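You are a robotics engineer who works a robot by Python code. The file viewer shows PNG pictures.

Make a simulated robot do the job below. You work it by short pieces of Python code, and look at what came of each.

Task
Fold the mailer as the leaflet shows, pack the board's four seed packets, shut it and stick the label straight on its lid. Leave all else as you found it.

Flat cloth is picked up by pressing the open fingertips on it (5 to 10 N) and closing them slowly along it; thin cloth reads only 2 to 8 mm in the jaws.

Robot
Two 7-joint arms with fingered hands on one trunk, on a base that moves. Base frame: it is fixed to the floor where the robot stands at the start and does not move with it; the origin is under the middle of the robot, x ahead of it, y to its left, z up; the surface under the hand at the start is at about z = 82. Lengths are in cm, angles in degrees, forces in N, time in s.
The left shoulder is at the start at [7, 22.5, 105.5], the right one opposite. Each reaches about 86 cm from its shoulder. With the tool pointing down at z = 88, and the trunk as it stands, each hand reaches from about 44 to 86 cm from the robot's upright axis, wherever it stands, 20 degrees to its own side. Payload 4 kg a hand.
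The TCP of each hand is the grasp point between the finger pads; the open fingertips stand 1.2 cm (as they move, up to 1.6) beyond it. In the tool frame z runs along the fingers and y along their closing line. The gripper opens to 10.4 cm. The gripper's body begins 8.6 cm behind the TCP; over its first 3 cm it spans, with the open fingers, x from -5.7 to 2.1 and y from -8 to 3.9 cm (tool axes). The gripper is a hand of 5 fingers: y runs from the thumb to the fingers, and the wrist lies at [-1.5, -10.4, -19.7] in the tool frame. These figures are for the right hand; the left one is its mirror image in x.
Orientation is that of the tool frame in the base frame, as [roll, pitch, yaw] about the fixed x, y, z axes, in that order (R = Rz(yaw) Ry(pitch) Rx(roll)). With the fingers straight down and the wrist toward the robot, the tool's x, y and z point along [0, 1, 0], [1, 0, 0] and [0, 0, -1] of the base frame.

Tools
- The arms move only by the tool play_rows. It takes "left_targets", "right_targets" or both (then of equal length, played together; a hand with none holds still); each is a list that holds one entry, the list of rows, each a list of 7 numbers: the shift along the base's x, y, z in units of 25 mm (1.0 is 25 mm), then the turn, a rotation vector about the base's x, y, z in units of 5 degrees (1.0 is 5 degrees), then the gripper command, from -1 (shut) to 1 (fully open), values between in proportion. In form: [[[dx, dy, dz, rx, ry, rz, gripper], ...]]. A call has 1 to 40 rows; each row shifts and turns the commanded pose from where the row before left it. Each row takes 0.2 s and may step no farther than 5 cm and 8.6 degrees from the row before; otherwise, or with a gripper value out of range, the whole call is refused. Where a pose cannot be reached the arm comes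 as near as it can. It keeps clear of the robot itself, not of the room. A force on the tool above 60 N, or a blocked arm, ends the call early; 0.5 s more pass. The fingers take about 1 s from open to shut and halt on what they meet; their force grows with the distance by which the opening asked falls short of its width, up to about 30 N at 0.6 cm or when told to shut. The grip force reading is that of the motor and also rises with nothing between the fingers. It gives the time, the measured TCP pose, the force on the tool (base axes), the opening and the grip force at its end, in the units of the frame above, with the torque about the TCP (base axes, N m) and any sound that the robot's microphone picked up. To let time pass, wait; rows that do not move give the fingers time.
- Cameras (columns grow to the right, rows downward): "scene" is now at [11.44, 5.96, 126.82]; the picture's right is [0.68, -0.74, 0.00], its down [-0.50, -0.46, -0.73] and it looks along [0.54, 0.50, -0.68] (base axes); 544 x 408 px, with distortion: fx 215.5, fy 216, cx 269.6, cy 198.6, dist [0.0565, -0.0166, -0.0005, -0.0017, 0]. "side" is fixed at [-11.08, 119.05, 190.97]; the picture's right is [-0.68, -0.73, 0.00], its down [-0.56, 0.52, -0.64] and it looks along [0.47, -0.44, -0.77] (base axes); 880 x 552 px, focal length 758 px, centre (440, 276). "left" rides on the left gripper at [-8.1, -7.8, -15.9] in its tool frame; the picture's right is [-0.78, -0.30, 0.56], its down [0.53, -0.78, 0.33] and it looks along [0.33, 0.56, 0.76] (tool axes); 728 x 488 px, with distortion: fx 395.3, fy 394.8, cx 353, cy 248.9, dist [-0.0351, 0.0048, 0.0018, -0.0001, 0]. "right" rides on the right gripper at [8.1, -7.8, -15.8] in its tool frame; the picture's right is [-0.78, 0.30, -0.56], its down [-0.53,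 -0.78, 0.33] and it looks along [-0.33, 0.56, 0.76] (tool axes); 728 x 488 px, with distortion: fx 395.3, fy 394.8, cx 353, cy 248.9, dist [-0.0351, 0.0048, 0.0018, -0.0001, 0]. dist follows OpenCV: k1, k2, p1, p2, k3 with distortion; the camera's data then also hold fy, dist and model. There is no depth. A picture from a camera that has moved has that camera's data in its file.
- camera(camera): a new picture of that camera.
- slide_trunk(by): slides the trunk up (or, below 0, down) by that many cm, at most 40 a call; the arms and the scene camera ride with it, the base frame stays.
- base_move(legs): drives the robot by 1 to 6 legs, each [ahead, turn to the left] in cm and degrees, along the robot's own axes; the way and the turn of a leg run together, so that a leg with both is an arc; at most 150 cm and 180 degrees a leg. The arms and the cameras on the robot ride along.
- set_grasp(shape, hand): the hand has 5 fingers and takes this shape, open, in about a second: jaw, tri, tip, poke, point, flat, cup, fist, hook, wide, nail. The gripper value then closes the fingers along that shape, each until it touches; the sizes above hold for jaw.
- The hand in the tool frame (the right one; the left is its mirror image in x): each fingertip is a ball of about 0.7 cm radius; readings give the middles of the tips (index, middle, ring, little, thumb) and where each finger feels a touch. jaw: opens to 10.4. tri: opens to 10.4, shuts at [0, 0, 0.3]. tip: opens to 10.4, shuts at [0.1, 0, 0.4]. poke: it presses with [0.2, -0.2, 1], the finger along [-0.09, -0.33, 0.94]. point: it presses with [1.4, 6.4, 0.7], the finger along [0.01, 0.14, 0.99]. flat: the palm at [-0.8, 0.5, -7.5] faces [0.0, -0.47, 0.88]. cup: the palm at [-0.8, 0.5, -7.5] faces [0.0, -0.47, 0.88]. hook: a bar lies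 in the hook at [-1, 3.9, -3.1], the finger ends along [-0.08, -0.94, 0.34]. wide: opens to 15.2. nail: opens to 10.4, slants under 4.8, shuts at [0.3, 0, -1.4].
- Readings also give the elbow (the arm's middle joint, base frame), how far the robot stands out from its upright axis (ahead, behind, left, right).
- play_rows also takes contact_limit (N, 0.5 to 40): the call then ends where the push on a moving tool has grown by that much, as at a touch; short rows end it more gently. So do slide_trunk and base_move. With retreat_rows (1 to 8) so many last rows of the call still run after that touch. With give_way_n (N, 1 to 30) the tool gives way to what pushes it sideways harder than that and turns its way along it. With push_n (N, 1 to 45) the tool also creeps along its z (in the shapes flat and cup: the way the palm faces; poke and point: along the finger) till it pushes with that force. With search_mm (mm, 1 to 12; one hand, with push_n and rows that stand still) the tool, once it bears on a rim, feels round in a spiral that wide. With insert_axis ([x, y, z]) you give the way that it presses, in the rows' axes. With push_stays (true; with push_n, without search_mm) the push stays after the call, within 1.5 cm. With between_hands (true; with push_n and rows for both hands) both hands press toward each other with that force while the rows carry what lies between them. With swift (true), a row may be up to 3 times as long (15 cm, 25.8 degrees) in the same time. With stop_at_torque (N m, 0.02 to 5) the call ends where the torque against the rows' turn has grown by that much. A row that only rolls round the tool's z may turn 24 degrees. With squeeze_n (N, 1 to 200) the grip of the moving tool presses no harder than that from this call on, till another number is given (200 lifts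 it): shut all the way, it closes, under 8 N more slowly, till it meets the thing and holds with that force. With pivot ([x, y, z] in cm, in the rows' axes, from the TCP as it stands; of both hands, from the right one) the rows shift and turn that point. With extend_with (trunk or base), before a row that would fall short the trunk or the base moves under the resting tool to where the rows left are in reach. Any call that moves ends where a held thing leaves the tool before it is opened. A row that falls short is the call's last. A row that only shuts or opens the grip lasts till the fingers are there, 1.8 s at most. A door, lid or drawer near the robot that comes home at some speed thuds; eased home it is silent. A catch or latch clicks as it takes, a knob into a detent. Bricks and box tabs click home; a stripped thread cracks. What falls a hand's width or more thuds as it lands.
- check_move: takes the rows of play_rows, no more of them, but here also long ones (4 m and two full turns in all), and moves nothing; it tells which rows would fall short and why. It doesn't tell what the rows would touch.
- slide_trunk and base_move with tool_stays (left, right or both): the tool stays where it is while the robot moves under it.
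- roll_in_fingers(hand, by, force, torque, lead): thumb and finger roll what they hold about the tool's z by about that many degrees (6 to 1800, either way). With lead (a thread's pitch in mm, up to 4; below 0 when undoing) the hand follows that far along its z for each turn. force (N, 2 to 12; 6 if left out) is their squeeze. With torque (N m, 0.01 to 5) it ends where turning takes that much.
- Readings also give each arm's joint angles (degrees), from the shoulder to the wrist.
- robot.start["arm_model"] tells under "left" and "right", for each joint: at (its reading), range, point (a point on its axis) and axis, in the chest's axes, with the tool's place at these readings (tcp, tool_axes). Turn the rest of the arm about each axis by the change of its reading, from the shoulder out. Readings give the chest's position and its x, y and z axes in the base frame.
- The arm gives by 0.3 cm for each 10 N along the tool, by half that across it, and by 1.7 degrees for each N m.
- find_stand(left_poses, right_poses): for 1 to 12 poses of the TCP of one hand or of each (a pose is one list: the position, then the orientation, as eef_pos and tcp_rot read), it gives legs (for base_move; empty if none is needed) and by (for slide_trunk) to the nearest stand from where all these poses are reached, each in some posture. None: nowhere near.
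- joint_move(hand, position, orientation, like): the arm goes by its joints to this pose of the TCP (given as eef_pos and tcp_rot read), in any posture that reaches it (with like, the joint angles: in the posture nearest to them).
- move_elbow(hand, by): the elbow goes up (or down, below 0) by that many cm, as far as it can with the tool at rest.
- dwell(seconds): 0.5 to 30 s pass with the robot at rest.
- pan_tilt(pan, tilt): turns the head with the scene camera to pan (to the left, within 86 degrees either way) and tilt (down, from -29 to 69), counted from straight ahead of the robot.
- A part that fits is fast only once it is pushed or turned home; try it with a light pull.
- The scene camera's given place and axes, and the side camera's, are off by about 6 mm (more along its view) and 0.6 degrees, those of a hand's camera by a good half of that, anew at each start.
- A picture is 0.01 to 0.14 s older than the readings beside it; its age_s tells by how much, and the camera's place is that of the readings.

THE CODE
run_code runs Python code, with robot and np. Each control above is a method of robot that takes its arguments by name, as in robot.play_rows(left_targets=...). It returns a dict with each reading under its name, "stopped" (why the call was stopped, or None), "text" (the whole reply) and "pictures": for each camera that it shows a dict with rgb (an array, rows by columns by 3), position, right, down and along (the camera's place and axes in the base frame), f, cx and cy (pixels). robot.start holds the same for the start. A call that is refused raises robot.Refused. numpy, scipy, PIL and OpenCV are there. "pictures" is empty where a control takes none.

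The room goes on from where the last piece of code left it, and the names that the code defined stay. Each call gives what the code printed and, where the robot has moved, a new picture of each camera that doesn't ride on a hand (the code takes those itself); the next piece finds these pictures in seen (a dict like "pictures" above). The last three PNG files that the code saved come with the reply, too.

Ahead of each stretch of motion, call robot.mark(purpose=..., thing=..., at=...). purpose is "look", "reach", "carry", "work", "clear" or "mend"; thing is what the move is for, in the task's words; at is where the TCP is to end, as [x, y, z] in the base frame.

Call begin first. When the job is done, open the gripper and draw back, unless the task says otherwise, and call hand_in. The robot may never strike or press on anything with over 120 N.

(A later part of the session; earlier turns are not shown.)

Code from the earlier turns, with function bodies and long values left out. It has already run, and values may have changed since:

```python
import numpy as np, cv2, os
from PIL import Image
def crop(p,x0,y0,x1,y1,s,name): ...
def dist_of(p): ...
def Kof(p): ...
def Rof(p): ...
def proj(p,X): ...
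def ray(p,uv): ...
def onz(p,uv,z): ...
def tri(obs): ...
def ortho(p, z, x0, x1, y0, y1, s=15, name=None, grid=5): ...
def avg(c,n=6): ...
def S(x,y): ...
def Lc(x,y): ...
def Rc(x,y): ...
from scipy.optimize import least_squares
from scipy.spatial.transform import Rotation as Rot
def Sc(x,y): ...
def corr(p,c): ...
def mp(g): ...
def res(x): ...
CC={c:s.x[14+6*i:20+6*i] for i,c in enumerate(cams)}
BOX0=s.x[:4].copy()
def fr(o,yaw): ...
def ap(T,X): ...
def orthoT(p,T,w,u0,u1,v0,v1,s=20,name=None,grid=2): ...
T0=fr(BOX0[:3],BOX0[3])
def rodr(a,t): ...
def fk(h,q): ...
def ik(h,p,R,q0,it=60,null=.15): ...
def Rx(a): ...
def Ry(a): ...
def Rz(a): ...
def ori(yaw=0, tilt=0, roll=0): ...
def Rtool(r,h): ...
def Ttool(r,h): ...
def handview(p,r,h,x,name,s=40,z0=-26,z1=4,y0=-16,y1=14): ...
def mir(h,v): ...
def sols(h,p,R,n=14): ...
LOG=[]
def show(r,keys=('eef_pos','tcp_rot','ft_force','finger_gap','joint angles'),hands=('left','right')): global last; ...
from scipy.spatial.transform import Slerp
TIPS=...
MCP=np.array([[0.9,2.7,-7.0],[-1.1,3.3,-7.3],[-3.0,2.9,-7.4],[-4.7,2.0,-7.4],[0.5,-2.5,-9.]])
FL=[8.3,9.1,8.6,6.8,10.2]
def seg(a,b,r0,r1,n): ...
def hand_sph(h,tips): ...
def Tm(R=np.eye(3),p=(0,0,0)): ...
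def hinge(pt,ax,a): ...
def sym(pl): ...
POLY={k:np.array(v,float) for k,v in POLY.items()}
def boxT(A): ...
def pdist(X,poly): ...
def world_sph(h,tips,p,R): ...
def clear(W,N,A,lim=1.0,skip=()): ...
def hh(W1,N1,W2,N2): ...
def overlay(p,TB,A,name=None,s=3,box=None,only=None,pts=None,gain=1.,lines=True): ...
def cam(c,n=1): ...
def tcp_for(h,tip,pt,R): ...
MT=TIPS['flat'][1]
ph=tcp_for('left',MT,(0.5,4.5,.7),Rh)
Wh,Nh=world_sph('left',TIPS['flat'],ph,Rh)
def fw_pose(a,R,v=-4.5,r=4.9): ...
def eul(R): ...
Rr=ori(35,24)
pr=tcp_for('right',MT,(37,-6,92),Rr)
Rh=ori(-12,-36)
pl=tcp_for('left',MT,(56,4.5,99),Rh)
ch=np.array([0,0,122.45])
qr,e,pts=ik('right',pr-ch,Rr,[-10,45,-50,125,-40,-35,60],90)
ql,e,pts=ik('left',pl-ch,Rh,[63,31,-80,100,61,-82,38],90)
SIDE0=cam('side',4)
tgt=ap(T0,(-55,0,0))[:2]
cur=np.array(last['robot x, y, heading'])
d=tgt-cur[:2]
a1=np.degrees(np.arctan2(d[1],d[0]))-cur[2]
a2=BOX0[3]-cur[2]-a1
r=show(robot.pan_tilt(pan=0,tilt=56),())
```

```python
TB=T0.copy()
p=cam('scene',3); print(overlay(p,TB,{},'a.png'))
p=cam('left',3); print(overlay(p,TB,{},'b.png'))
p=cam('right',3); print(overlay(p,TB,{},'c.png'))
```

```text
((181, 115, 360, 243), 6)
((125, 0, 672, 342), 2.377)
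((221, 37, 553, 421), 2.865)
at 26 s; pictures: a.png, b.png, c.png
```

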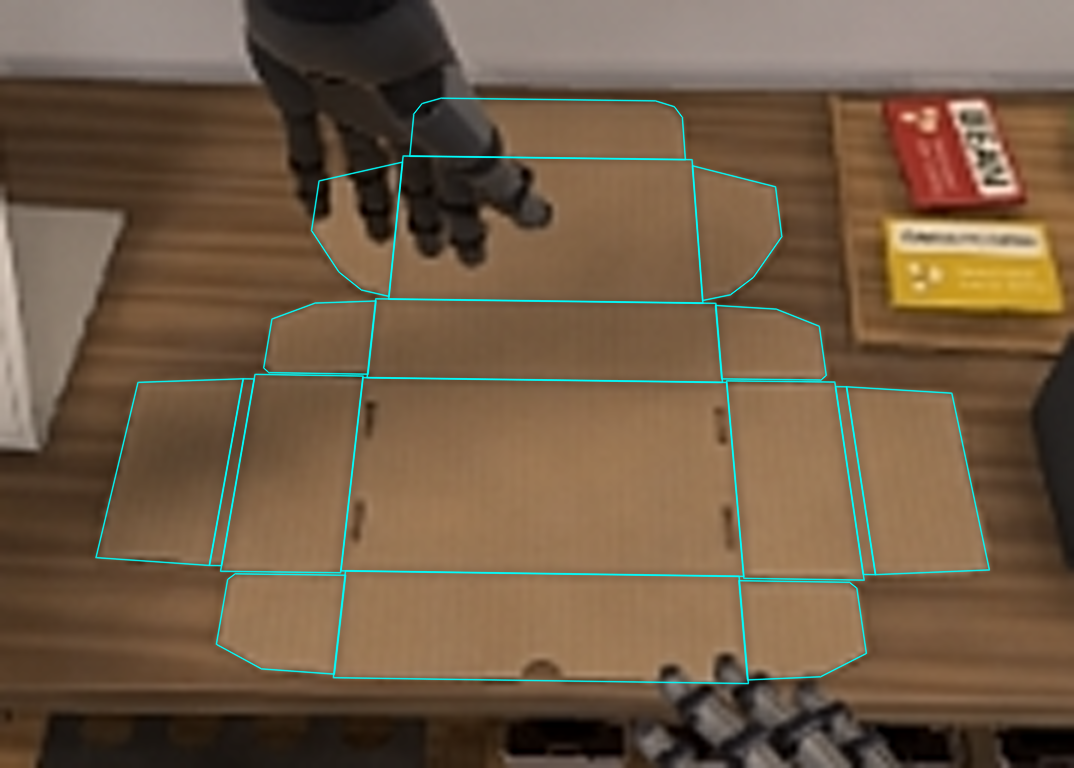

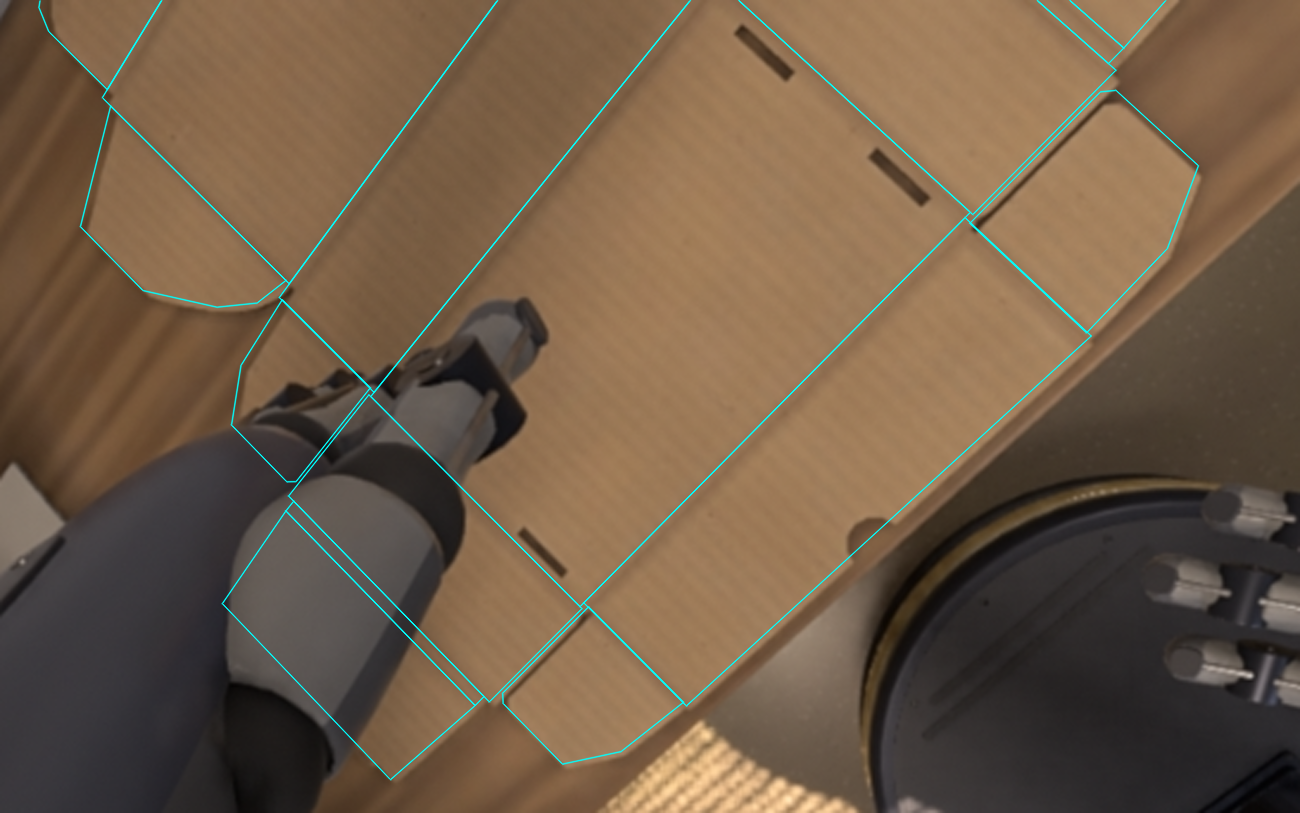

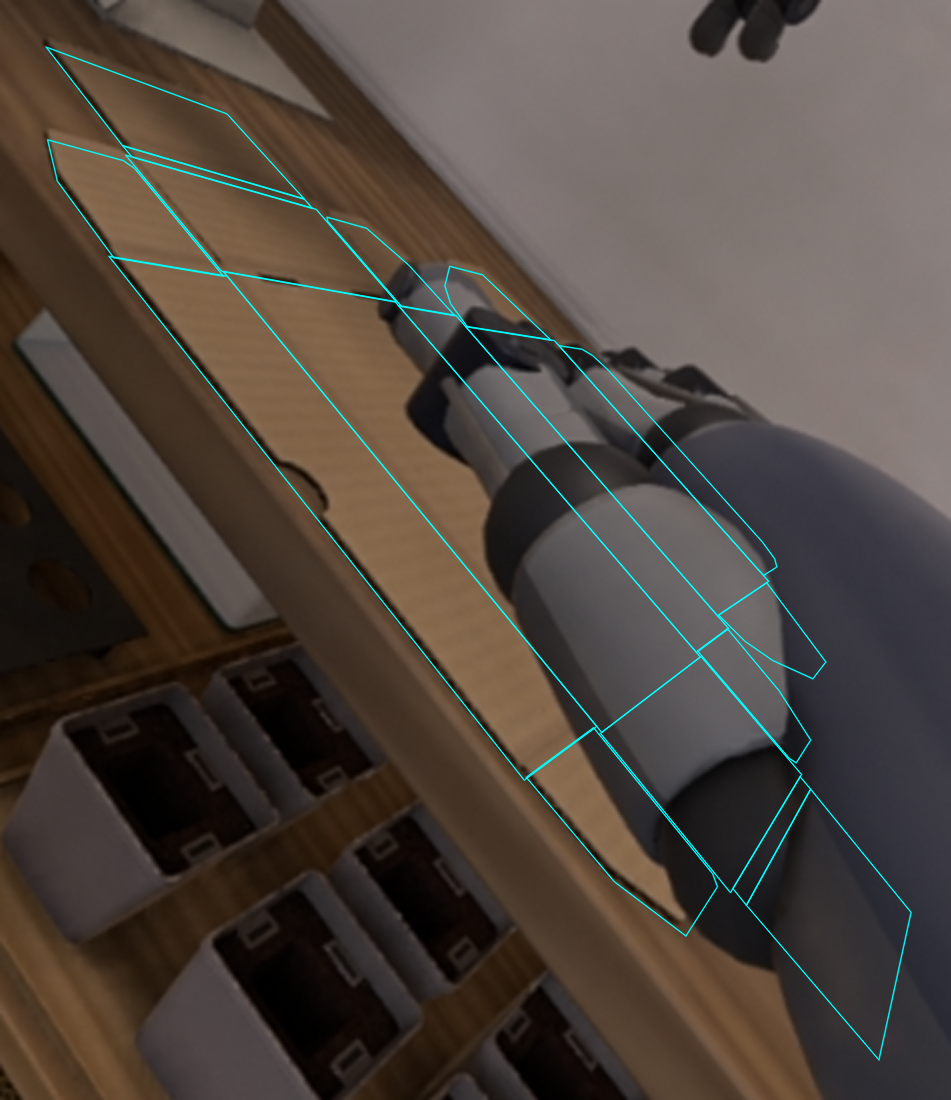

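```python
GR={'left':1.,'right':1.}
def pose(h,T=None,r=None):
    r=r or last; M=Ttool(r,h)
    if T is not None: M=np.linalg.inv(T)@M
    return M[:3,3].copy(),M[:3,:3].copy()
def tips(h,T=None,r=None):
    r=r or last; p,R=pose(h,T,r); return np.array(r[h+'_fingertips'])@R.T+p
def dense(h,wps,T,ds,da,n=None,start=None):
    # wps: (p,R[,grip]) in frame T; returns evenly timed poses in the base frame
    p0,R0=start if start else pose(h); g0=GR[h]
    L=[(p0,R0,g0)]
    for w in wps: L.append((ap(T,w[0]),T[:3,:3]@w[1],w[2] if len(w)>2 else L[-1][2]))
    c=[max(np.linalg.norm(b[0]-a[0])/ds,np.degrees(np.linalg.norm(Rot.from_matrix(b[1]@a[1].T).as_rotvec()))/da,abs(b[2]-a[2])/.5,1e-4) for a,b in zip(L,L[1:])]
    s=np.r_[0,np.cumsum(c)]
    if n is None: n=int(np.ceil(s[-1]-1e-6))
    t=np.linspace(0,s[-1],n+1); t[-1]=s[-1]
    Ps=np.stack([np.interp(t,s,[l[0][k] for l in L]) for k in range(3)],1); Gs=np.interp(t,s,[l[2] for l in L])
    Rs=Slerp(s,Rot.from_matrix(np.array([l[1] for l in L])))(t).as_matrix()
    return Ps,Rs,Gs
def torows(D):
    Ps,Rs,Gs=D
    return [[*((Ps[i+1]-Ps[i])/2.5).tolist(),*(np.degrees(Rot.from_matrix(Rs[i+1]@Rs[i].T).as_rotvec())/5).tolist(),float(np.clip(Gs[i+1],-1,1))] for i in range(len(Ps)-1)]
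def plan(left=None,right=None,T=None,ds=3.,da=7.,still=0):
    T=TB if T is None else T; W={h:w for h,w in(('left',left),('right',right)) if w}
    n=max(len(dense(h,w,T,ds,da)[0])-1 for h,w in W.items())
    D={h:dense(h,w,T,ds,da,n) for h,w in W.items()}
    rows={h+'_targets':[torows(d)+[[0,0,0,0,0,0,float(d[2][-1])]]*still] for h,d in D.items()}
    return rows,D
def check(rows):
    try: print('CHECK',robot.check_move(**rows)['text'][:600])
    except robot.Refused as e: print('REFUSED',e)
def run(rows,quiet=False,**kw):
    r=robot.play_rows(**rows,**kw)
    for h in('left','right'):
        if h+'_targets' in rows: GR[h]=rows[h+'_targets'][0][-1][6]
    rep(r); return r
def rep(r):
    global last
    last=r; LOG.append(r['text'])
    print('t',r['t'],'stopped:',r['stopped'])
    for h in('left','right'):
        p,R=pose(h,TB); print(' ',h,'tcp',p.round(2),'F',(TB[:3,:3].T@np.array(r[h+'_ft_force'])).round(1),'gap',r[h+'_finger_gap'],'gripF',r[h+'_grip_force'],'q',np.round(r[h+'_joint angles']).astype(int).tolist())
    std=('eef_pos','tcp_rot','ft_force','torque','finger_gap','grip_force','shape','fingertips','joint angles','elbow')
    ex=[l for l in r['text'].split('\n') if not any(l.startswith(s) for s in [h+'_'+k+':' for h in('left','right') for k in std]+['t:','trunk','robot x','stands','chest','head'])]
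    if ex: print('  >>',' | '.join(ex))
def mark(purpose,thing,p,T=None): robot.mark(purpose=purpose,thing=thing,at=ap(TB if T is None else T,p).round(1).tolist())
DRAG=9.5
Rh=ori(-12,-36); ph=tcp_for('left',MT,(1.2,4.5,1.7),Rh)
Rr=ori(35,24); pr=fw_pose(0,Rr)+np.array([-DRAG,0,-1.3])
rows,D=plan(left=[(ph,Rh)],right=[(pr,Rr)],ds=3.5); check(rows)
mark('reach','mailer',ph)
r=run(rows)
print(tips('left',TB).round(2),tips('right',TB).round(2))
```

```text
CHECK every row is in reach
left fingertips at the last pose, as now bent (base frame): [[52.1, 44.5, 84.5], [53.3, 46.5, 83.6], [53.2, 48.8, 84.5], [52.0, 51.1, 86.7], [50.5, 41.7, 88.8]]
right fingertips at the last pose, as now bent (base frame): [[29.7, 36.2, 78.6], [32.1, 35.4, 78.9], [32.8, 33.1, 79.0], [32.2, 29.7, 78.9], [24.5, 35.6, 79.5]]
t 27.4 stopped: None
  left tcp [-8.47  5.41  6.3 ] F [ 0.3  0.1 -0.2] gap 0.03 gripF 0.1 q [78, 22, -95, 90, 78, -80, 56]
  right tcp [-29.01  -8.92  -9.25] F [ 0.1  0.4 -0.5] gap 0.0 gripF 0.1 q [-19, 47, -56, 118, -62, -29, 83]
  >> left joints allow a turn about the tool's z of: [120.0, -110.0] | right joints allow a turn about the tool's z of: [120.0, -100.0]
[[-0.24  2.53  2.43]
 [ 1.16  4.4   1.58]
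 [ 1.27  6.67  2.45]
 [ 0.34  9.12  4.71]
 [-2.06 -0.08  6.67]] [[-23.36  -3.66  -3.46]
 [-21.    -4.79  -3.12]
 [-20.64  -7.1   -3.12]
 [-21.48 -10.33  -3.25]
 [-28.62  -3.8   -2.65]]
at 27 s; pictures: scene, side
```

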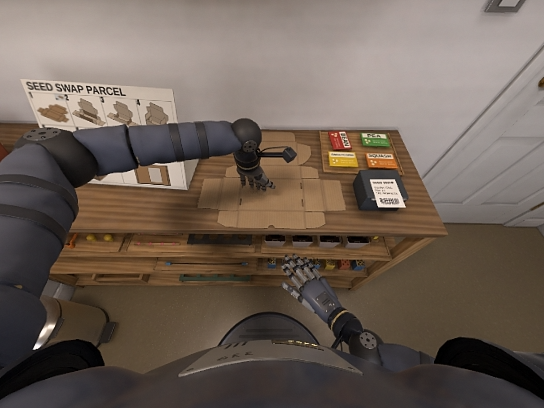

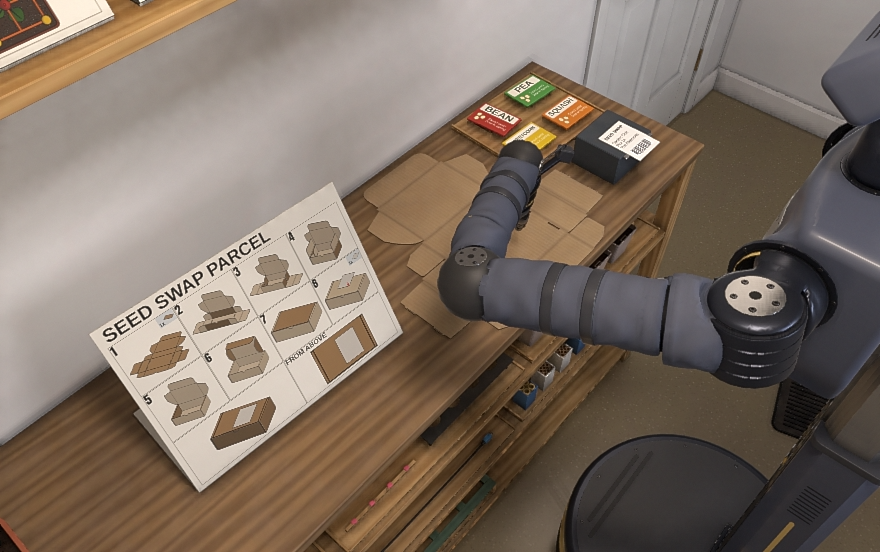

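```python
def shift(h,d,T=None):
    p,R=pose(h,TB if T is None else T); return (p+np.array(d,float),R)
rows,D=plan(left=[shift('left',(0,0,-1.5))],ds=.15)
w=shift('left',(0,0,-.8))[0]; mark('reach','mailer',w)
r=run(rows,contact_limit=3)
print(tips('left',TB).round(2),r['left_fingertips'])
```

```text
t 29.3 stopped: stopped in row 7 (left hand): the force on the tool changed by as much as was asked; the commanded pose now lies on the row's line, as far along as the tool got
  left tcp [-8.45  5.33  5.52] F [-0.4  0.   1. ] gap 0.03 gripF 0.1 q [78, 22, -96, 90, 77, -79, 56]
  right tcp [-28.99  -8.91  -9.23] F [ 1.1 -1.1 -0.6] gap 0.0 gripF 0.0 q [-19, 47, -56, 118, -62, -29, 83]
  >> left_touch: [-, [1.12, 11.05, -1.49], -, -, -] | left joints allow a turn about the tool's z of: [120.0, -100.0] | stopped in row 7 (left hand): the force on the tool changed by as much as was asked; the commanded pose now lies on the row's line, as far along as the tool got
[[-0.2   2.48  1.66]
 [ 1.19  4.34  0.82]
 [ 1.29  6.62  1.68]
 [ 0.35  9.07  3.95]
 [-2.02 -0.14  5.9 ]] [[-1.1, 9.27, -1.98], [1.01, 10.56, -1.86], [3.26, 9.76, -2.33], [5.47, 7.28, -3.31], [-4.02, 5.77, -4.69]]
at 29 s; pictures: scene, side
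```

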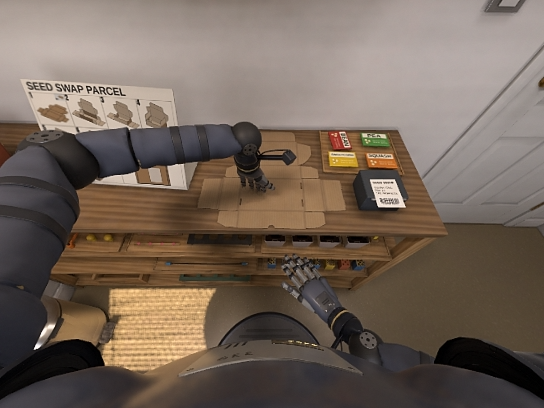

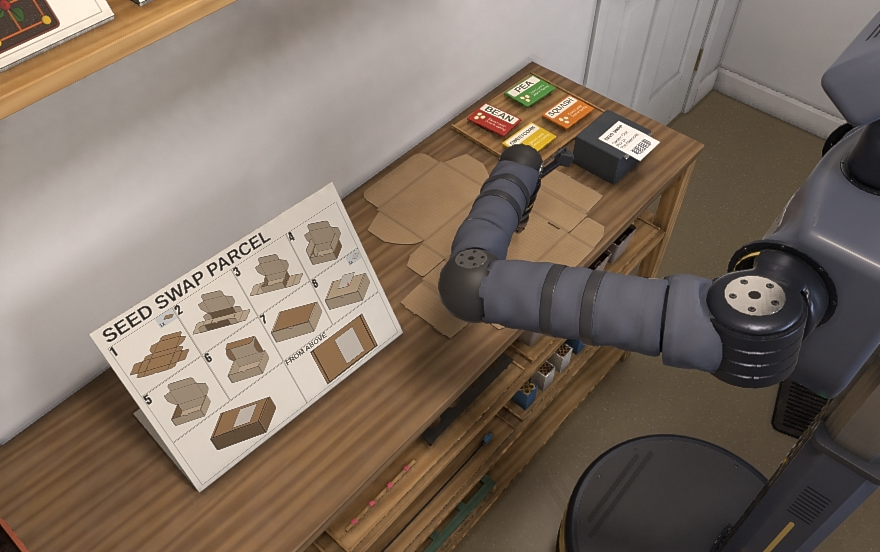

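```python
T0[2,3]=82.13; TB=T0.copy()
a=shift('left',(0,0,-.2)); b=shift('left',(-DRAG,0,-.2))
r1,_=plan(left=[a],ds=.2); r2,_=plan(left=[shift('left',(-DRAG,0,0))],ds=1.0)
rows={'left_targets':[r1['left_targets'][0]+r2['left_targets'][0]+[[0,0,0,0,0,0,1.]]*2]}
mark('work','mailer',b[0])
r=run(rows)
print(tips('left',TB).round(2),r['left_fingertips'])
TB=T0@Tm(p=(-DRAG,0,0))
p=cam('scene',3); print(overlay(p,TB,{},'a.png'))
p=cam('left',3); print(overlay(p,TB,{},'b.png'))
```

```text
t 32.1 stopped: None
  left tcp [-17.87   5.46   5.25] F [-0.1 -0.1  4. ] gap 0.03 gripF 0.0 q [76, 27, -98, 110, 72, -81, 73]
  right tcp [-28.99  -8.92  -9.37] F [-0.1  0.7 -0.4] gap 0.0 gripF 0.0 q [-19, 47, -56, 118, -62, -29, 83]
  >> left_mean force: [0.97, -0.02, 2.9] | left_touch: [-, [0.89, 11.12, -1.61], -, -, -] | right_mean force: [-0.3, 0.17, 0.31] | left joints allow a turn about the tool's z of: [200.0, -140.0]
[[ -9.58   2.62   1.49]
 [ -8.07   4.43   0.73]
 [ -8.09   6.76   1.52]
 [ -9.06   9.21   3.77]
 [-11.44  -0.     5.7 ]] [[-1.1, 9.27, -1.98], [0.98, 10.61, -1.99], [3.26, 9.76, -2.33], [5.47, 7.28, -3.31], [-4.02, 5.77, -4.69]]
((174, 131, 366, 274), 6)
((0, 0, 728, 438), 1.786)
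at 32 s; pictures: scene, side, a.png, b.png
```

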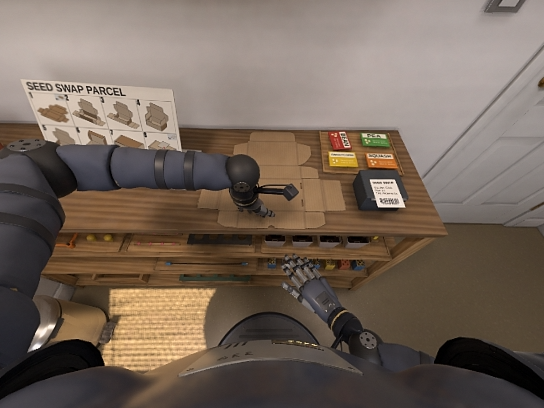

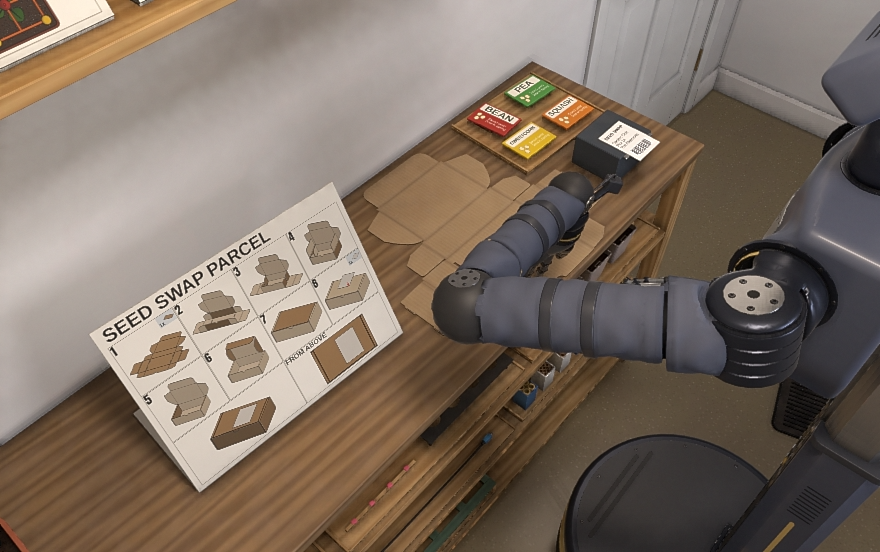

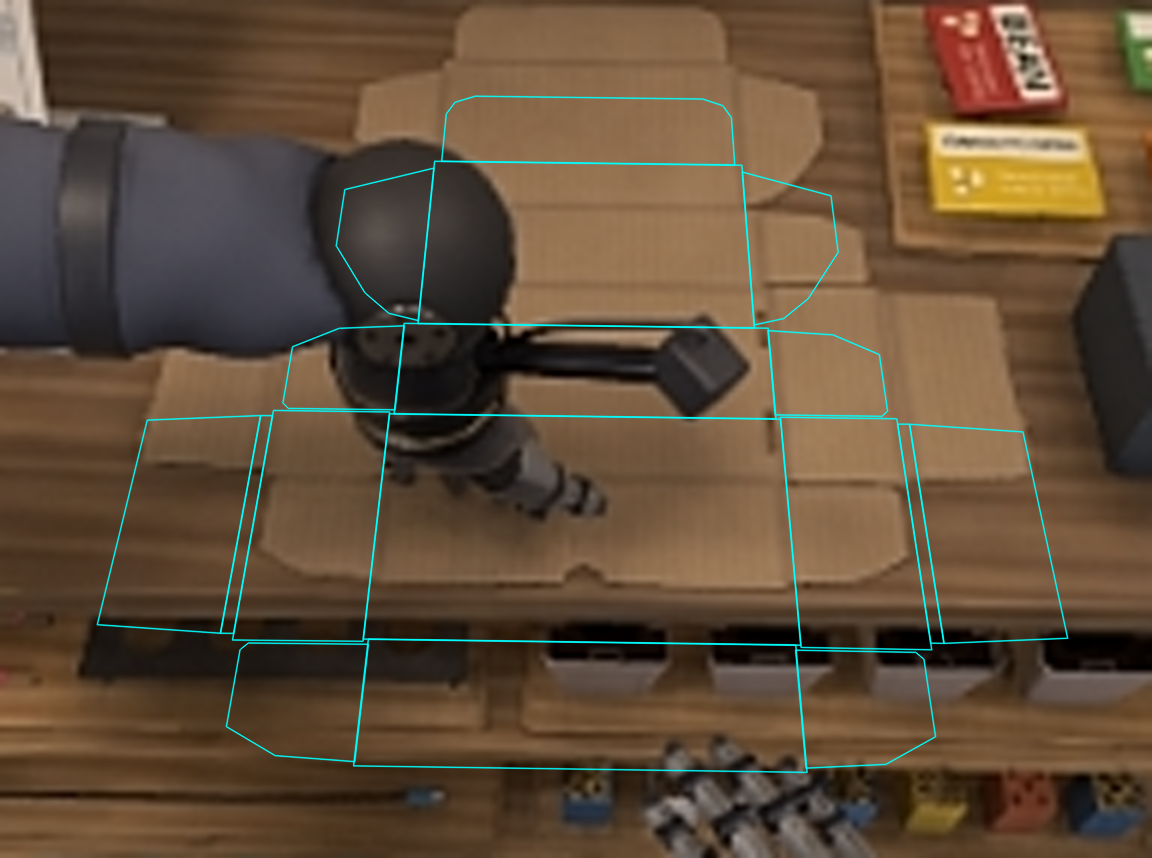

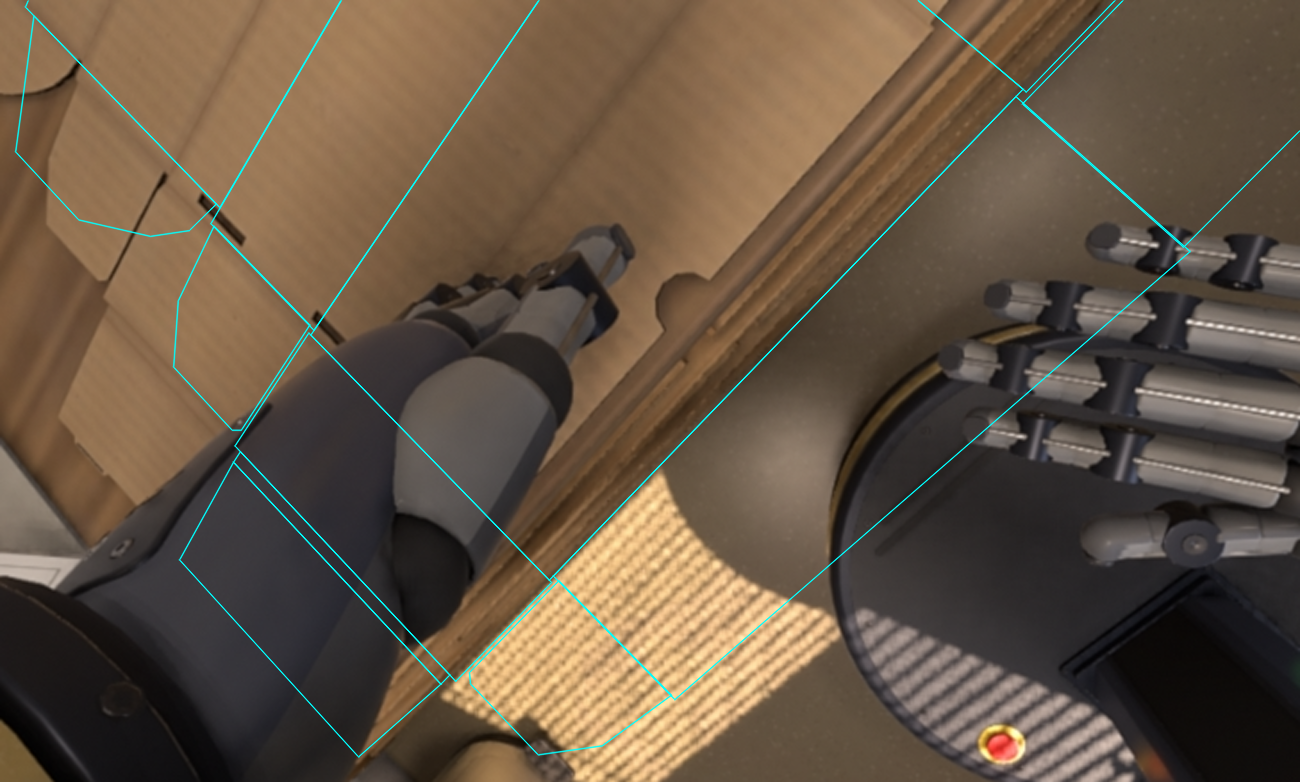

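```python
TB=T0.copy()
for tl,A in((-28,{'front':122}),(-32,{'front':125}),(-15,{'front':90,'back':112}),(-12,{'front':90,'back':120})):
    R=ori(-10,tl); p=tcp_for('left',MT,(1.8,3.5,.7),R); print(tl,A,clear(*world_sph('left',TIPS['flat'],p,R),A,2))
Rh=ori(-10,-9); p0,R0=pose('left',TB)
w1=(tcp_for('left',MT,(-5,4.1,2.0),ori(-11,-27)),ori(-11,-27)); w2=(tcp_for('left',MT,(1.8,3.5,1.2),Rh),Rh)
rows,D=plan(left=[w1,w2]); 
mark('mend','mailer',w2[0])
r=run(rows)
rows,D=plan(left=[shift('left',(0,0,-1.5))],ds=.15)
r=run(rows,contact_limit=5)
print(tips('left',TB).round(2),r['left_fingertips'])
```

```text
-28 {'front': 122} {'base': (0.0, 'middle'), 'front': (0.18, 'thumb')}
-32 {'front': 125} {'base': (0.0, 'middle'), 'front': (0.53, 'thumb')}
-15 {'front': 90, 'back': 112} {'base': (0.0, 'middle'), 'front': (-0.45, 'thumb')}
-12 {'front': 90, 'back': 120} {'base': (0.0, 'middle'), 'front': (-0.94, 'thumb')}
t 33.4 stopped: None
  left tcp [-9.2   4.17  1.02] F [ 1.  -0.3  0.8] gap 0.03 gripF 0.0 q [72, 28, -103, 108, 39, -70, 83]
  right tcp [-28.97  -8.92  -9.34] F [ 0.5  0.2 -0.1] gap 0.0 gripF 0.0 q [-19, 47, -56, 118, -62, -29, 83]
  >> left joints allow a turn about the tool's z of: [50.0, -110.0]
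t 35.6 stopped: stopped in row 9 (left hand): the force on the tool changed by as much as was asked; the commanded pose now lies on the row's line, as far along as the tool got
  left tcp [-9.09  4.21  0.25] F [0.1 0.8 1.7] gap 0.03 gripF 0.2 q [70, 28, -103, 108, 36, -69, 84]
  right tcp [-29.01  -8.91  -9.35] F [-0.8  0.5 -0.2] gap 0.0 gripF 0.0 q [-19, 47, -56, 118, -62, -29, 83]
  >> left_touch: [-, [1.09, 10.79, -1.53], -, -, -] | left joints allow a turn about the tool's z of: [50.0, -120.0] | stopped in row 9 (left hand): the force on the tool changed by as much as was asked; the commanded pose now lies on the row's line, as far along as the tool got
[[-0.05  1.39  0.94]
 [ 1.84  3.39  0.63]
 [ 1.33  5.62  1.11]
 [-0.39  8.21  2.43]
 [-3.52 -0.87  4.07]] [[-1.15, 9.2, -2.05], [1.16, 10.73, -1.98], [3.26, 9.76, -2.33], [5.49, 7.43, -3.34], [-4.02, 5.77, -4.69]]
at 36 s; pictures: scene, side
```

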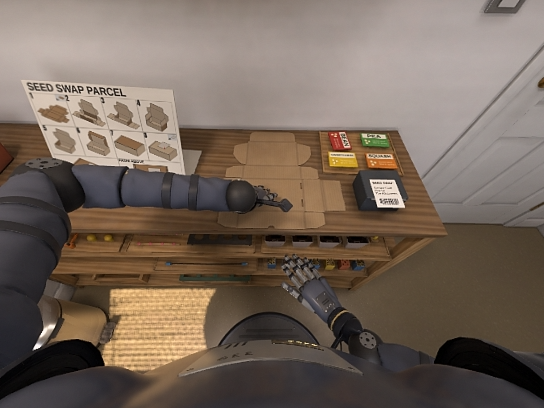

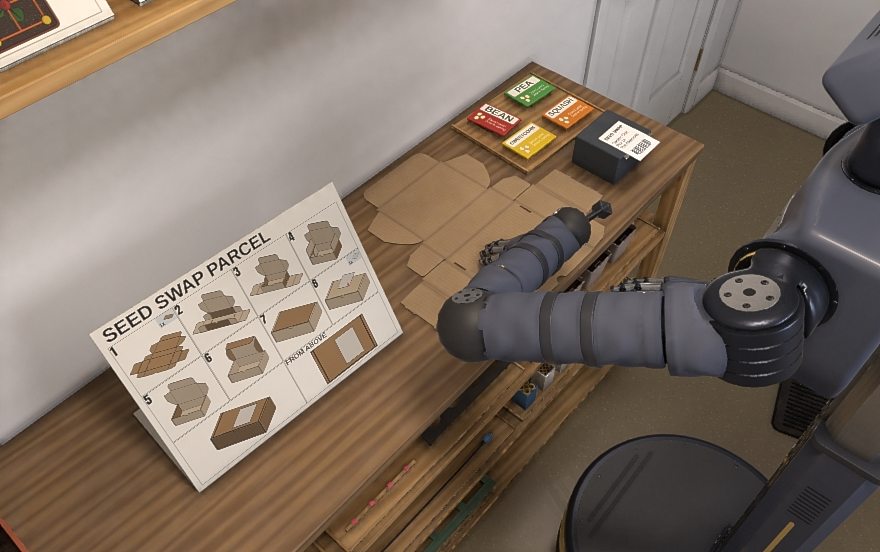

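```python
def cat(*rs):
    out={}
    for r_ in rs:
        for k,v in r_.items(): out.setdefault(k,[[]])[0].extend(v[0])
    return out
def lin(h,d,n,g=None,T=None):
    d=(TB if T is None else T)[:3,:3]@np.array(d,float)
    return {h+'_targets':[[[*(d/2.5/n).tolist(),0,0,0,GR[h] if g is None else g] for i in range(n)]]}
mark('work','mailer',shift('left',(-2.5,0,-.35))[0])
r=run(cat(lin('left',(0,0,-.35),1),lin('left',(-2.5,0,0),4)))
print(tips('left',TB).round(2),r['left_fingertips'])
p=cam('left',2); print(overlay(p,TB@Tm(p=(-2.5,0,0)),{},'b.png'))
```

```text
t 37.1 stopped: None
  left tcp [-11.35   4.27   0.13] F [ 2.3 -0.1  5.5] gap 0.03 gripF 0.1 q [69, 28, -104, 112, 34, -72, 86]
  right tcp [-29.    -8.92  -9.36] F [-0.3  0.3 -0.4] gap 0.0 gripF 0.2 q [-19, 47, -56, 118, -62, -29, 83]
  >> left_touch: [-, [1.07, 10.95, -1.75], -, -, -] | left joints allow a turn about the tool's z of: [50.0, -110.0]
[[-2.06  1.5   0.87]
 [-0.31  3.31  0.78]
 [-0.93  5.68  1.  ]
 [-2.65  8.27  2.34]
 [-5.78 -0.83  3.93]] [[-1.06, 9.42, -2.14], [1.04, 10.82, -2.26], [3.26, 9.76, -2.33], [5.49, 7.43, -3.34], [-4.02, 5.77, -4.69]]
((79, 0, 728, 488), 2.003)
at 37 s; pictures: scene, side, b.png
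```

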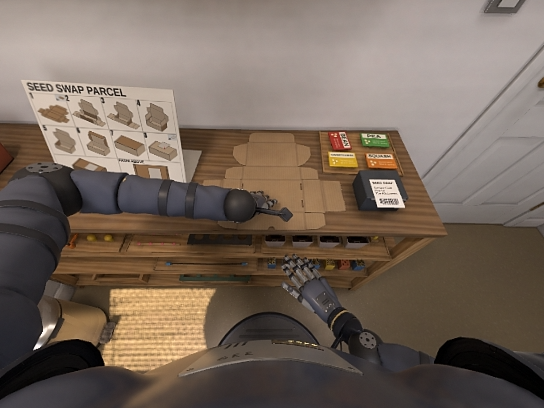

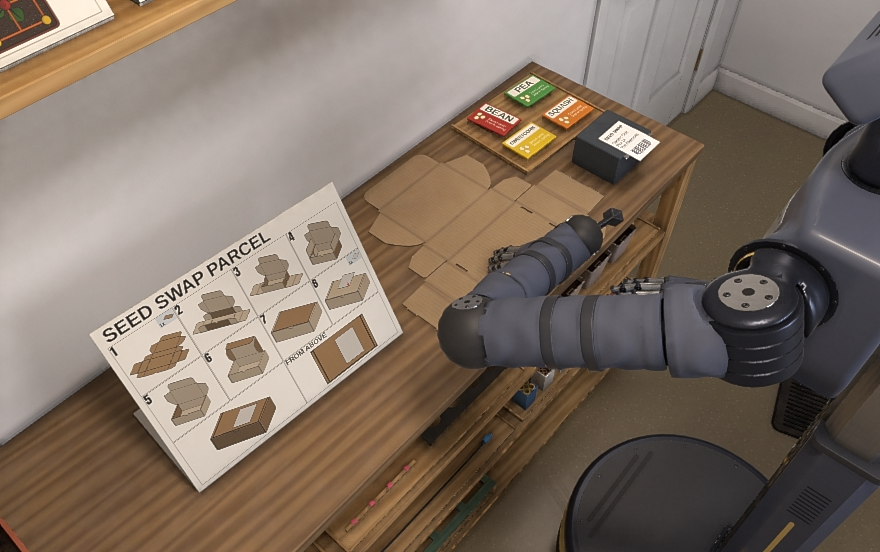

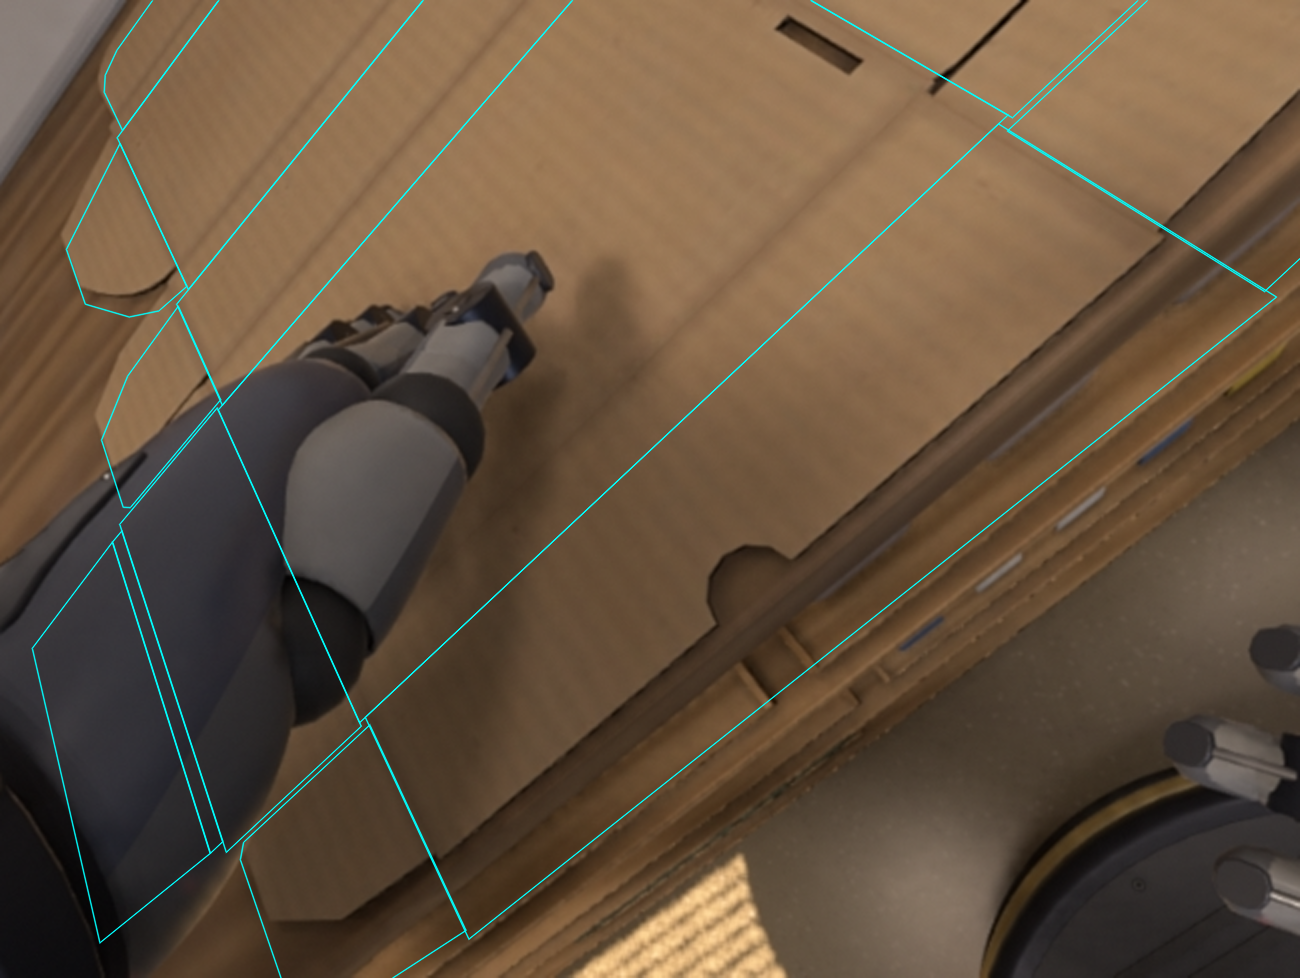

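```python
from scipy.ndimage import gaussian_filter, map_coordinates
def flat_shift(p,guess,ref=None):
    # rigid shift of the lid part of the blank against the start picture (side camera)
    U,V=np.meshgrid(np.arange(14,33,.15),np.arange(-16.5,16.5,.15)); X=np.stack([U.ravel(),V.ravel(),0*U.ravel()],1)
    d=np.min([pdist(X,POLY[k]) for k in('lid','tuck','dustL','dustR')],0); X=X[d<.5]
    def samp(p,T):
        g=p['rgb'].astype(float).sum(2); g=gaussian_filter(g,.7)-gaussian_filter(g,3); uv=proj(p,ap(T,X)); return map_coordinates(g,[uv[:,1],uv[:,0]],order=1)
    a=samp(SIDE0,T0)
    best=None
    for du in np.arange(guess-3,guess+3.1,.5):
        s=least_squares(lambda x:samp(p,T0@fr((x[0],x[1],0),x[2]))-a,[du,0,0],loss='soft_l1',f_scale=8,diff_step=None,x_scale=1,max_nfev=25)
        if best is None or s.cost<best.cost: best=s
    return best.x
print(flat_shift(cam('side'),-1).round(2))
mark('work','mailer',shift('left',(-3,0,-.5))[0])
r=run(cat(lin('left',(0,0,-.55),2),lin('left',(-3,0,0),6)))
print(tips('left',TB).round(2),r['left_fingertips'])
print(flat_shift(cam('side'),-2).round(2))
```

```text
[-0.36 -0.05  0.58]
t 39.2 stopped: None
  left tcp [-14.08   4.19  -0.1 ] F [ 4.2  0.6 10.8] gap 9.6 gripF 0.1 q [67, 29, -105, 117, 29, -75, 91]
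  right tcp [-29.01  -8.92  -9.36] F [0.6 0.2 0.2] gap 0.0 gripF 0.0 q [-19, 47, -56, 118, -63, -29, 83]
  >> left_touch: [-, [1.07, 10.84, -1.7], -, -, -] | left joints allow a turn about the tool's z of: [60.0, -100.0]
[[-4.65  1.22  1.15]
 [-3.09  3.34  0.68]
 [-3.69  5.64  1.03]
 [-5.25  8.2   2.63]
 [-8.59 -0.87  3.87]] [[-1.26, 9.58, -2.42], [1.1, 10.79, -2.09], [3.26, 9.76, -2.33], [5.5, 7.59, -3.68], [-4.02, 5.77, -4.69]]
[-1.06 -0.13  1.17]
at 39 s; pictures: scene, side
```

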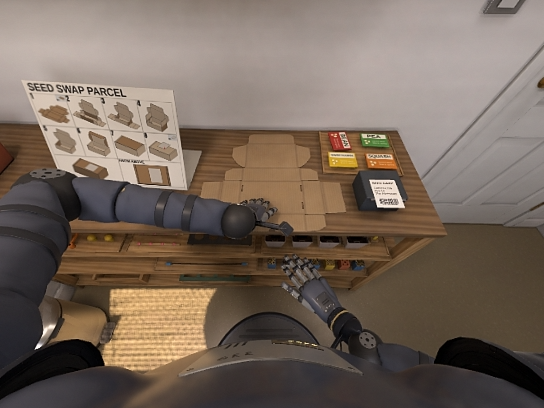

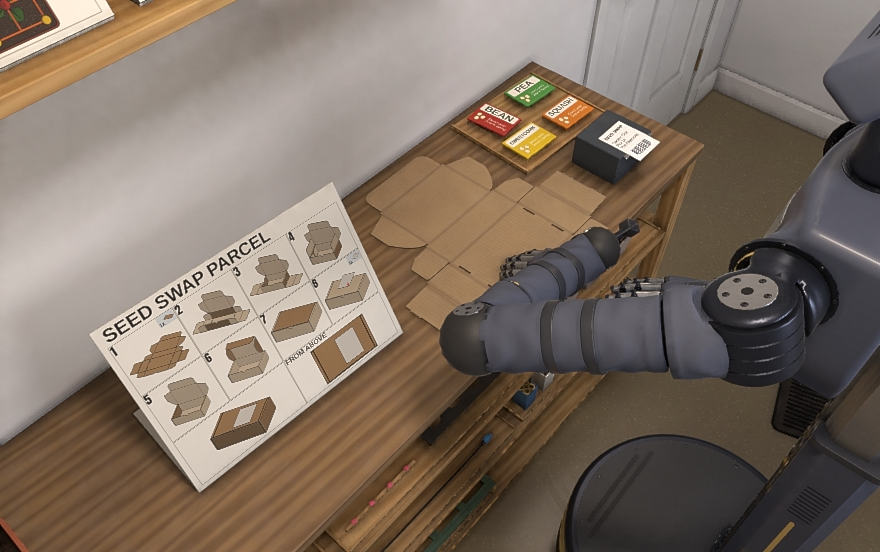

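```python
def boxd(X,lo,hi):
    c=(np.array(lo)+hi)/2; e=(np.array(hi)-lo)/2; q=np.abs(X-c)-e
    return np.linalg.norm(np.maximum(q,0),axis=1)+np.minimum(q.max(1),0)
LF0=np.array([1.2,28.7,0]); LFa=np.array([2.4,41.8,0]); LFb=np.array([14.8,-1.0,26.1])
def env(W0):
    X=W0[:,:3]; d={}
    d['table']=boxd(X,(-14,-52,-3.2),(33.3,110,-.16)); d['shelf']=boxd(X,(-13.5,-52,-80),(33.3,110,-3))
    d['wall']=33.3-X[:,0]; d['disp']=boxd(X,(-6.2,-40.5,0),(6,-27.8,8.2)); d['label']=boxd(X,(-9,-38.5,7.9),(2,-30,8.3))
    d['board']=boxd(X,(9,-48,0),(31.5,-18.3,2.4))
    a=LFa/np.linalg.norm(LFa); b=LFb-a*(LFb@a); lb=np.linalg.norm(b); b/=lb; Y=(X-LF0)@np.array([a,b,np.cross(a,b)]).T
    d['leaflet']=boxd(Y,(-1,0,-.3),(42,lb,.3))
    return {k:v-W0[:,3] for k,v in d.items()}
def chestT(r=None):
    r=r or last; return Tm(np.array(r['chest axes']).T,r['chest position'])
def curtips(h): return mir(h,last[h+'_fingertips'])
def audit(D,A=None,T=None,tipsets={},lim=1.0,arm=True,verbose=False,skip=()):
    # least clearances along a plan; A: dict or function of the path fraction
    T=TB if T is None else T; worst={}; Ci=np.linalg.inv(chestT()); n=len(next(iter(D.values()))[0]); q={h:np.array(last[h+'_joint angles']) for h in('left','right')}
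    def note(k,d,who,i):
        if d<lim and(k not in worst or d<worst[k][0]): worst[k]=(round(float(d),2),str(who),i)
    for i in range(n):
        Ws={}
        for h in('left','right'):
            p,R=(D[h][0][i],D[h][1][i]) if h in D else pose(h)
            tp=tipsets.get(h,curtips(h)); tp=tp(D[h][2][i] if h in D else GR[h]) if callable(tp) else tp
            W,N=world_sph(h,tp,p,R)
            if arm:
                q[h],e,pts=ik(h,ap(Ci,p),Ci[:3,:3]@R,q[h],14,.05); note(h+' reach',1-e*3 if e>.2 else 9,np.round(q[h]).tolist(),i)
                pw=ap(chestT(),pts); W=np.vstack([W,seg(pw[5],pw[3],4.2,6,7)]); N=np.r_[N,['forearm']*7]
            Ws[h]=(W,N)
            if h in D or callable(A):
                for k,v in env(np.c_[ap(np.linalg.inv(T0),W[:,:3]),W[:,3]]).items(): note(h+' '+k,v.min(),N[v.argmin()],i)
                if A is not None:
                    for k,v in clear(np.c_[ap(np.linalg.inv(T),W[:,:3]),W[:,3]],N,A(i/(n-1)) if callable(A) else A,lim,skip).items(): note(h+' '+k,v[0],v[1],i)
        d=hh(*Ws['left'],*Ws['right']); note('hands',d[0]-2,d[1:],i)
    print('rows',n-1,worst)
TB=T0@fr((-1.06,-.13,0),1.17)
Rp=ori(0,-26)
Lw=[(tcp_for('left',MT,(-1.5,4.5,2.5),ori(-9,-11)),ori(-9,-11)),(tcp_for('left',MT,(6.5,18.5,3),Rp),Rp),(tcp_for('left',MT,(7.6,20,1.2),Rp),Rp)]
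Rw=[(tcp_for('right',MT,(-19,-7,2.5),ori(30,15)),ori(30,15)),(tcp_for('right',MT,(-10,-13,5),ori(20,-2)),ori(20,-2)),(tcp_for('right',MT,(6,-19.5,3),Rp),Rp),(tcp_for('right',MT,(7.6,-20,1.2),Rp),Rp)]
rows,D=plan(left=Lw,right=Rw,ds=3.5); audit(D,{},lim=2.5); check(rows)
```

```text
rows 11 {'left table': (0.14, 'middle', 0), 'left base': (-0.02, 'middle', 0), 'left front': (2.24, 'index', 0), 'left sideL': (1.5, 'index', 11), 'left topL': (1.49, 'index', 11), 'left innerL': (1.34, 'middle', 11), 'right innerR': (1.14, 'middle', 11), 'left leaflet': (2.37, 'little', 11), 'left earBL': (1.66, 'index', 11), 'right table': (0.67, 'middle', 11), 'right board': (1.23, 'middle', 11), 'right earBR': (1.67, 'index', 11), 'right sideR': (1.39, 'index', 11), 'right topR': (1.28, 'index', 11)}
CHECK every row is in reach
left fingertips at the last pose, as now bent (base frame): [[55.8, 60.2, 83.1], [56.3, 62.6, 82.3], [55.3, 64.7, 83.0], [53.9, 66.8, 85.1], [53.8, 57.2, 87.0]]
right fingertips at the last pose, as now bent (base frame): [[60.2, 24.8, 84.1], [61.5, 22.8, 83.4], [61.2, 20.5, 84.2], [59.7, 18.1, 86.1], [57.7, 27.5, 88.1]]
at 39 s; pictures: scene, side
```

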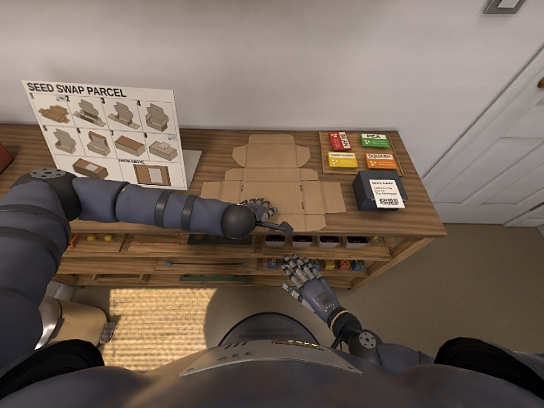

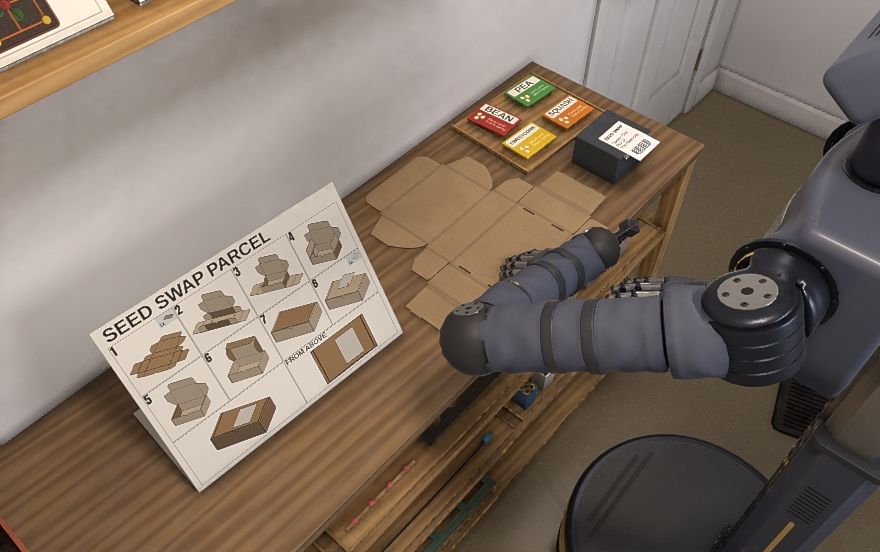

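```python
import re, ast
def cmd_probe(h):
    t=robot.check_move(**{h+'_targets':[[[0,0,0,0,0,0,GR[h]]]]})['text']
    m=re.search(h+r' fingertips at the last pose[^\[]*(\[\[.*?\]\])',t); Y=np.array(ast.literal_eval(m.group(1))); return Y
CMD={'right':pose('right'),'left':(ap(T0,(-14.59,4.21,-.65)),T0[:3,:3]@ori(-10,-9))}
def cmd_err(h):
    return (cmd_probe(h)-ap(Tm(CMD[h][1],CMD[h][0]),last[h+'_fingertips'])).mean(0).round(2)
print(cmd_err('left'),cmd_err('right'))
_dense=dense
def dense(h,wps,T,ds,da,n=None,start=None): return _dense(h,wps,T,ds,da,n,start or CMD[h])
def cpose(h,T=None):
    M=np.linalg.inv(TB if T is None else T)@Tm(CMD[h][1],CMD[h][0]); return M[:3,3].copy(),M[:3,:3].copy()
def shift(h,d,T=None):
    p,R=cpose(h,T); return (p+np.array(d,float),R)
def resync(h):
    R=CMD[h][1]; Rm=pose(h)[1]
    if np.degrees(np.linalg.norm(Rot.from_matrix(R@Rm.T).as_rotvec()))>2.5: R=Rm
    CMD[h]=((cmd_probe(h)-np.array(last[h+'_fingertips'])@R.T).mean(0),R)
def run(rows,**kw):
    r=robot.play_rows(**rows,**kw); rep(r)
    m=re.search(r'in row (\d+)',r['stopped'] or ''); k=int(m.group(1)) if m else None
    for h in('left','right'):
        if h+'_targets' not in rows: continue
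        rw=np.array(rows[h+'_targets'][0]); p,R=CMD[h]
        for i,x in enumerate(rw[:k]):
            f=.5 if(k is not None and i==k-1) else 1
            p=p+x[:3]*2.5*f; R=Rot.from_rotvec(np.radians(x[3:6]*5*f)).as_matrix()@R; GR[h]=float(x[6])
        CMD[h]=(p,R)
        if r['stopped'] or 'push_n' in kw or np.abs(cmd_err(h)).max()>.12: resync(h)
    return r
print(cmd_err('left'))
resync('left'); resync('right')
rows,D=plan(left=Lw,right=Rw,ds=3.5); check(rows)
mark('mend','mailer',Rw[-1][0])
r=run(rows)
print(tips('left',TB).round(2)[1],tips('right',TB).round(2)[1])
p=cam('left',2); print(overlay(p,TB,{},'a.png'))
p=cam('right',2); print(overlay(p,TB,{},'b.png'))
```

```text
[-0.01  0.12 -0.2 ] [0.06 0.13 0.08]
[-0.01  0.12 -0.2 ]
CHECK every row is in reach
left fingertips at the last pose, as now bent (base frame): [[56.4, 60.2, 84.3], [57.0, 62.5, 83.4], [56.0, 64.6, 84.1], [54.4, 66.7, 86.2], [54.3, 57.1, 88.0]]
right fingertips at the last pose, as now bent (base frame): [[60.1, 24.7, 84.0], [61.4, 22.6, 83.3], [61.2, 20.4, 84.1], [59.6, 18.0, 86.0], [57.7, 27.4, 88.0]]
t 42.1 stopped: None
  left tcp [-2.74 18.98  4.23] F [-0.8  0.3  0. ] gap 9.6 gripF 0.0 q [77, 42, -96, 95, 70, -70, 58]
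  right tcp [ -2.63 -18.97   4.08] F [0.1 0.6 0.6] gap 0.0 gripF 0.1 q [43, 36, -47, 95, 47, -93, 40]
  >> left joints allow a turn about the tool's z of: [120.0, -120.0] | right joints allow a turn about the tool's z of: [130.0, -120.0]
[ 7.58 19.93  1.11] [  7.78 -20.14   1.1 ]
((208, 0, 727, 436), 2.505)
((46, 0, 494, 448), 2.455)
at 42 s; pictures: scene, side, a.png, b.png
```

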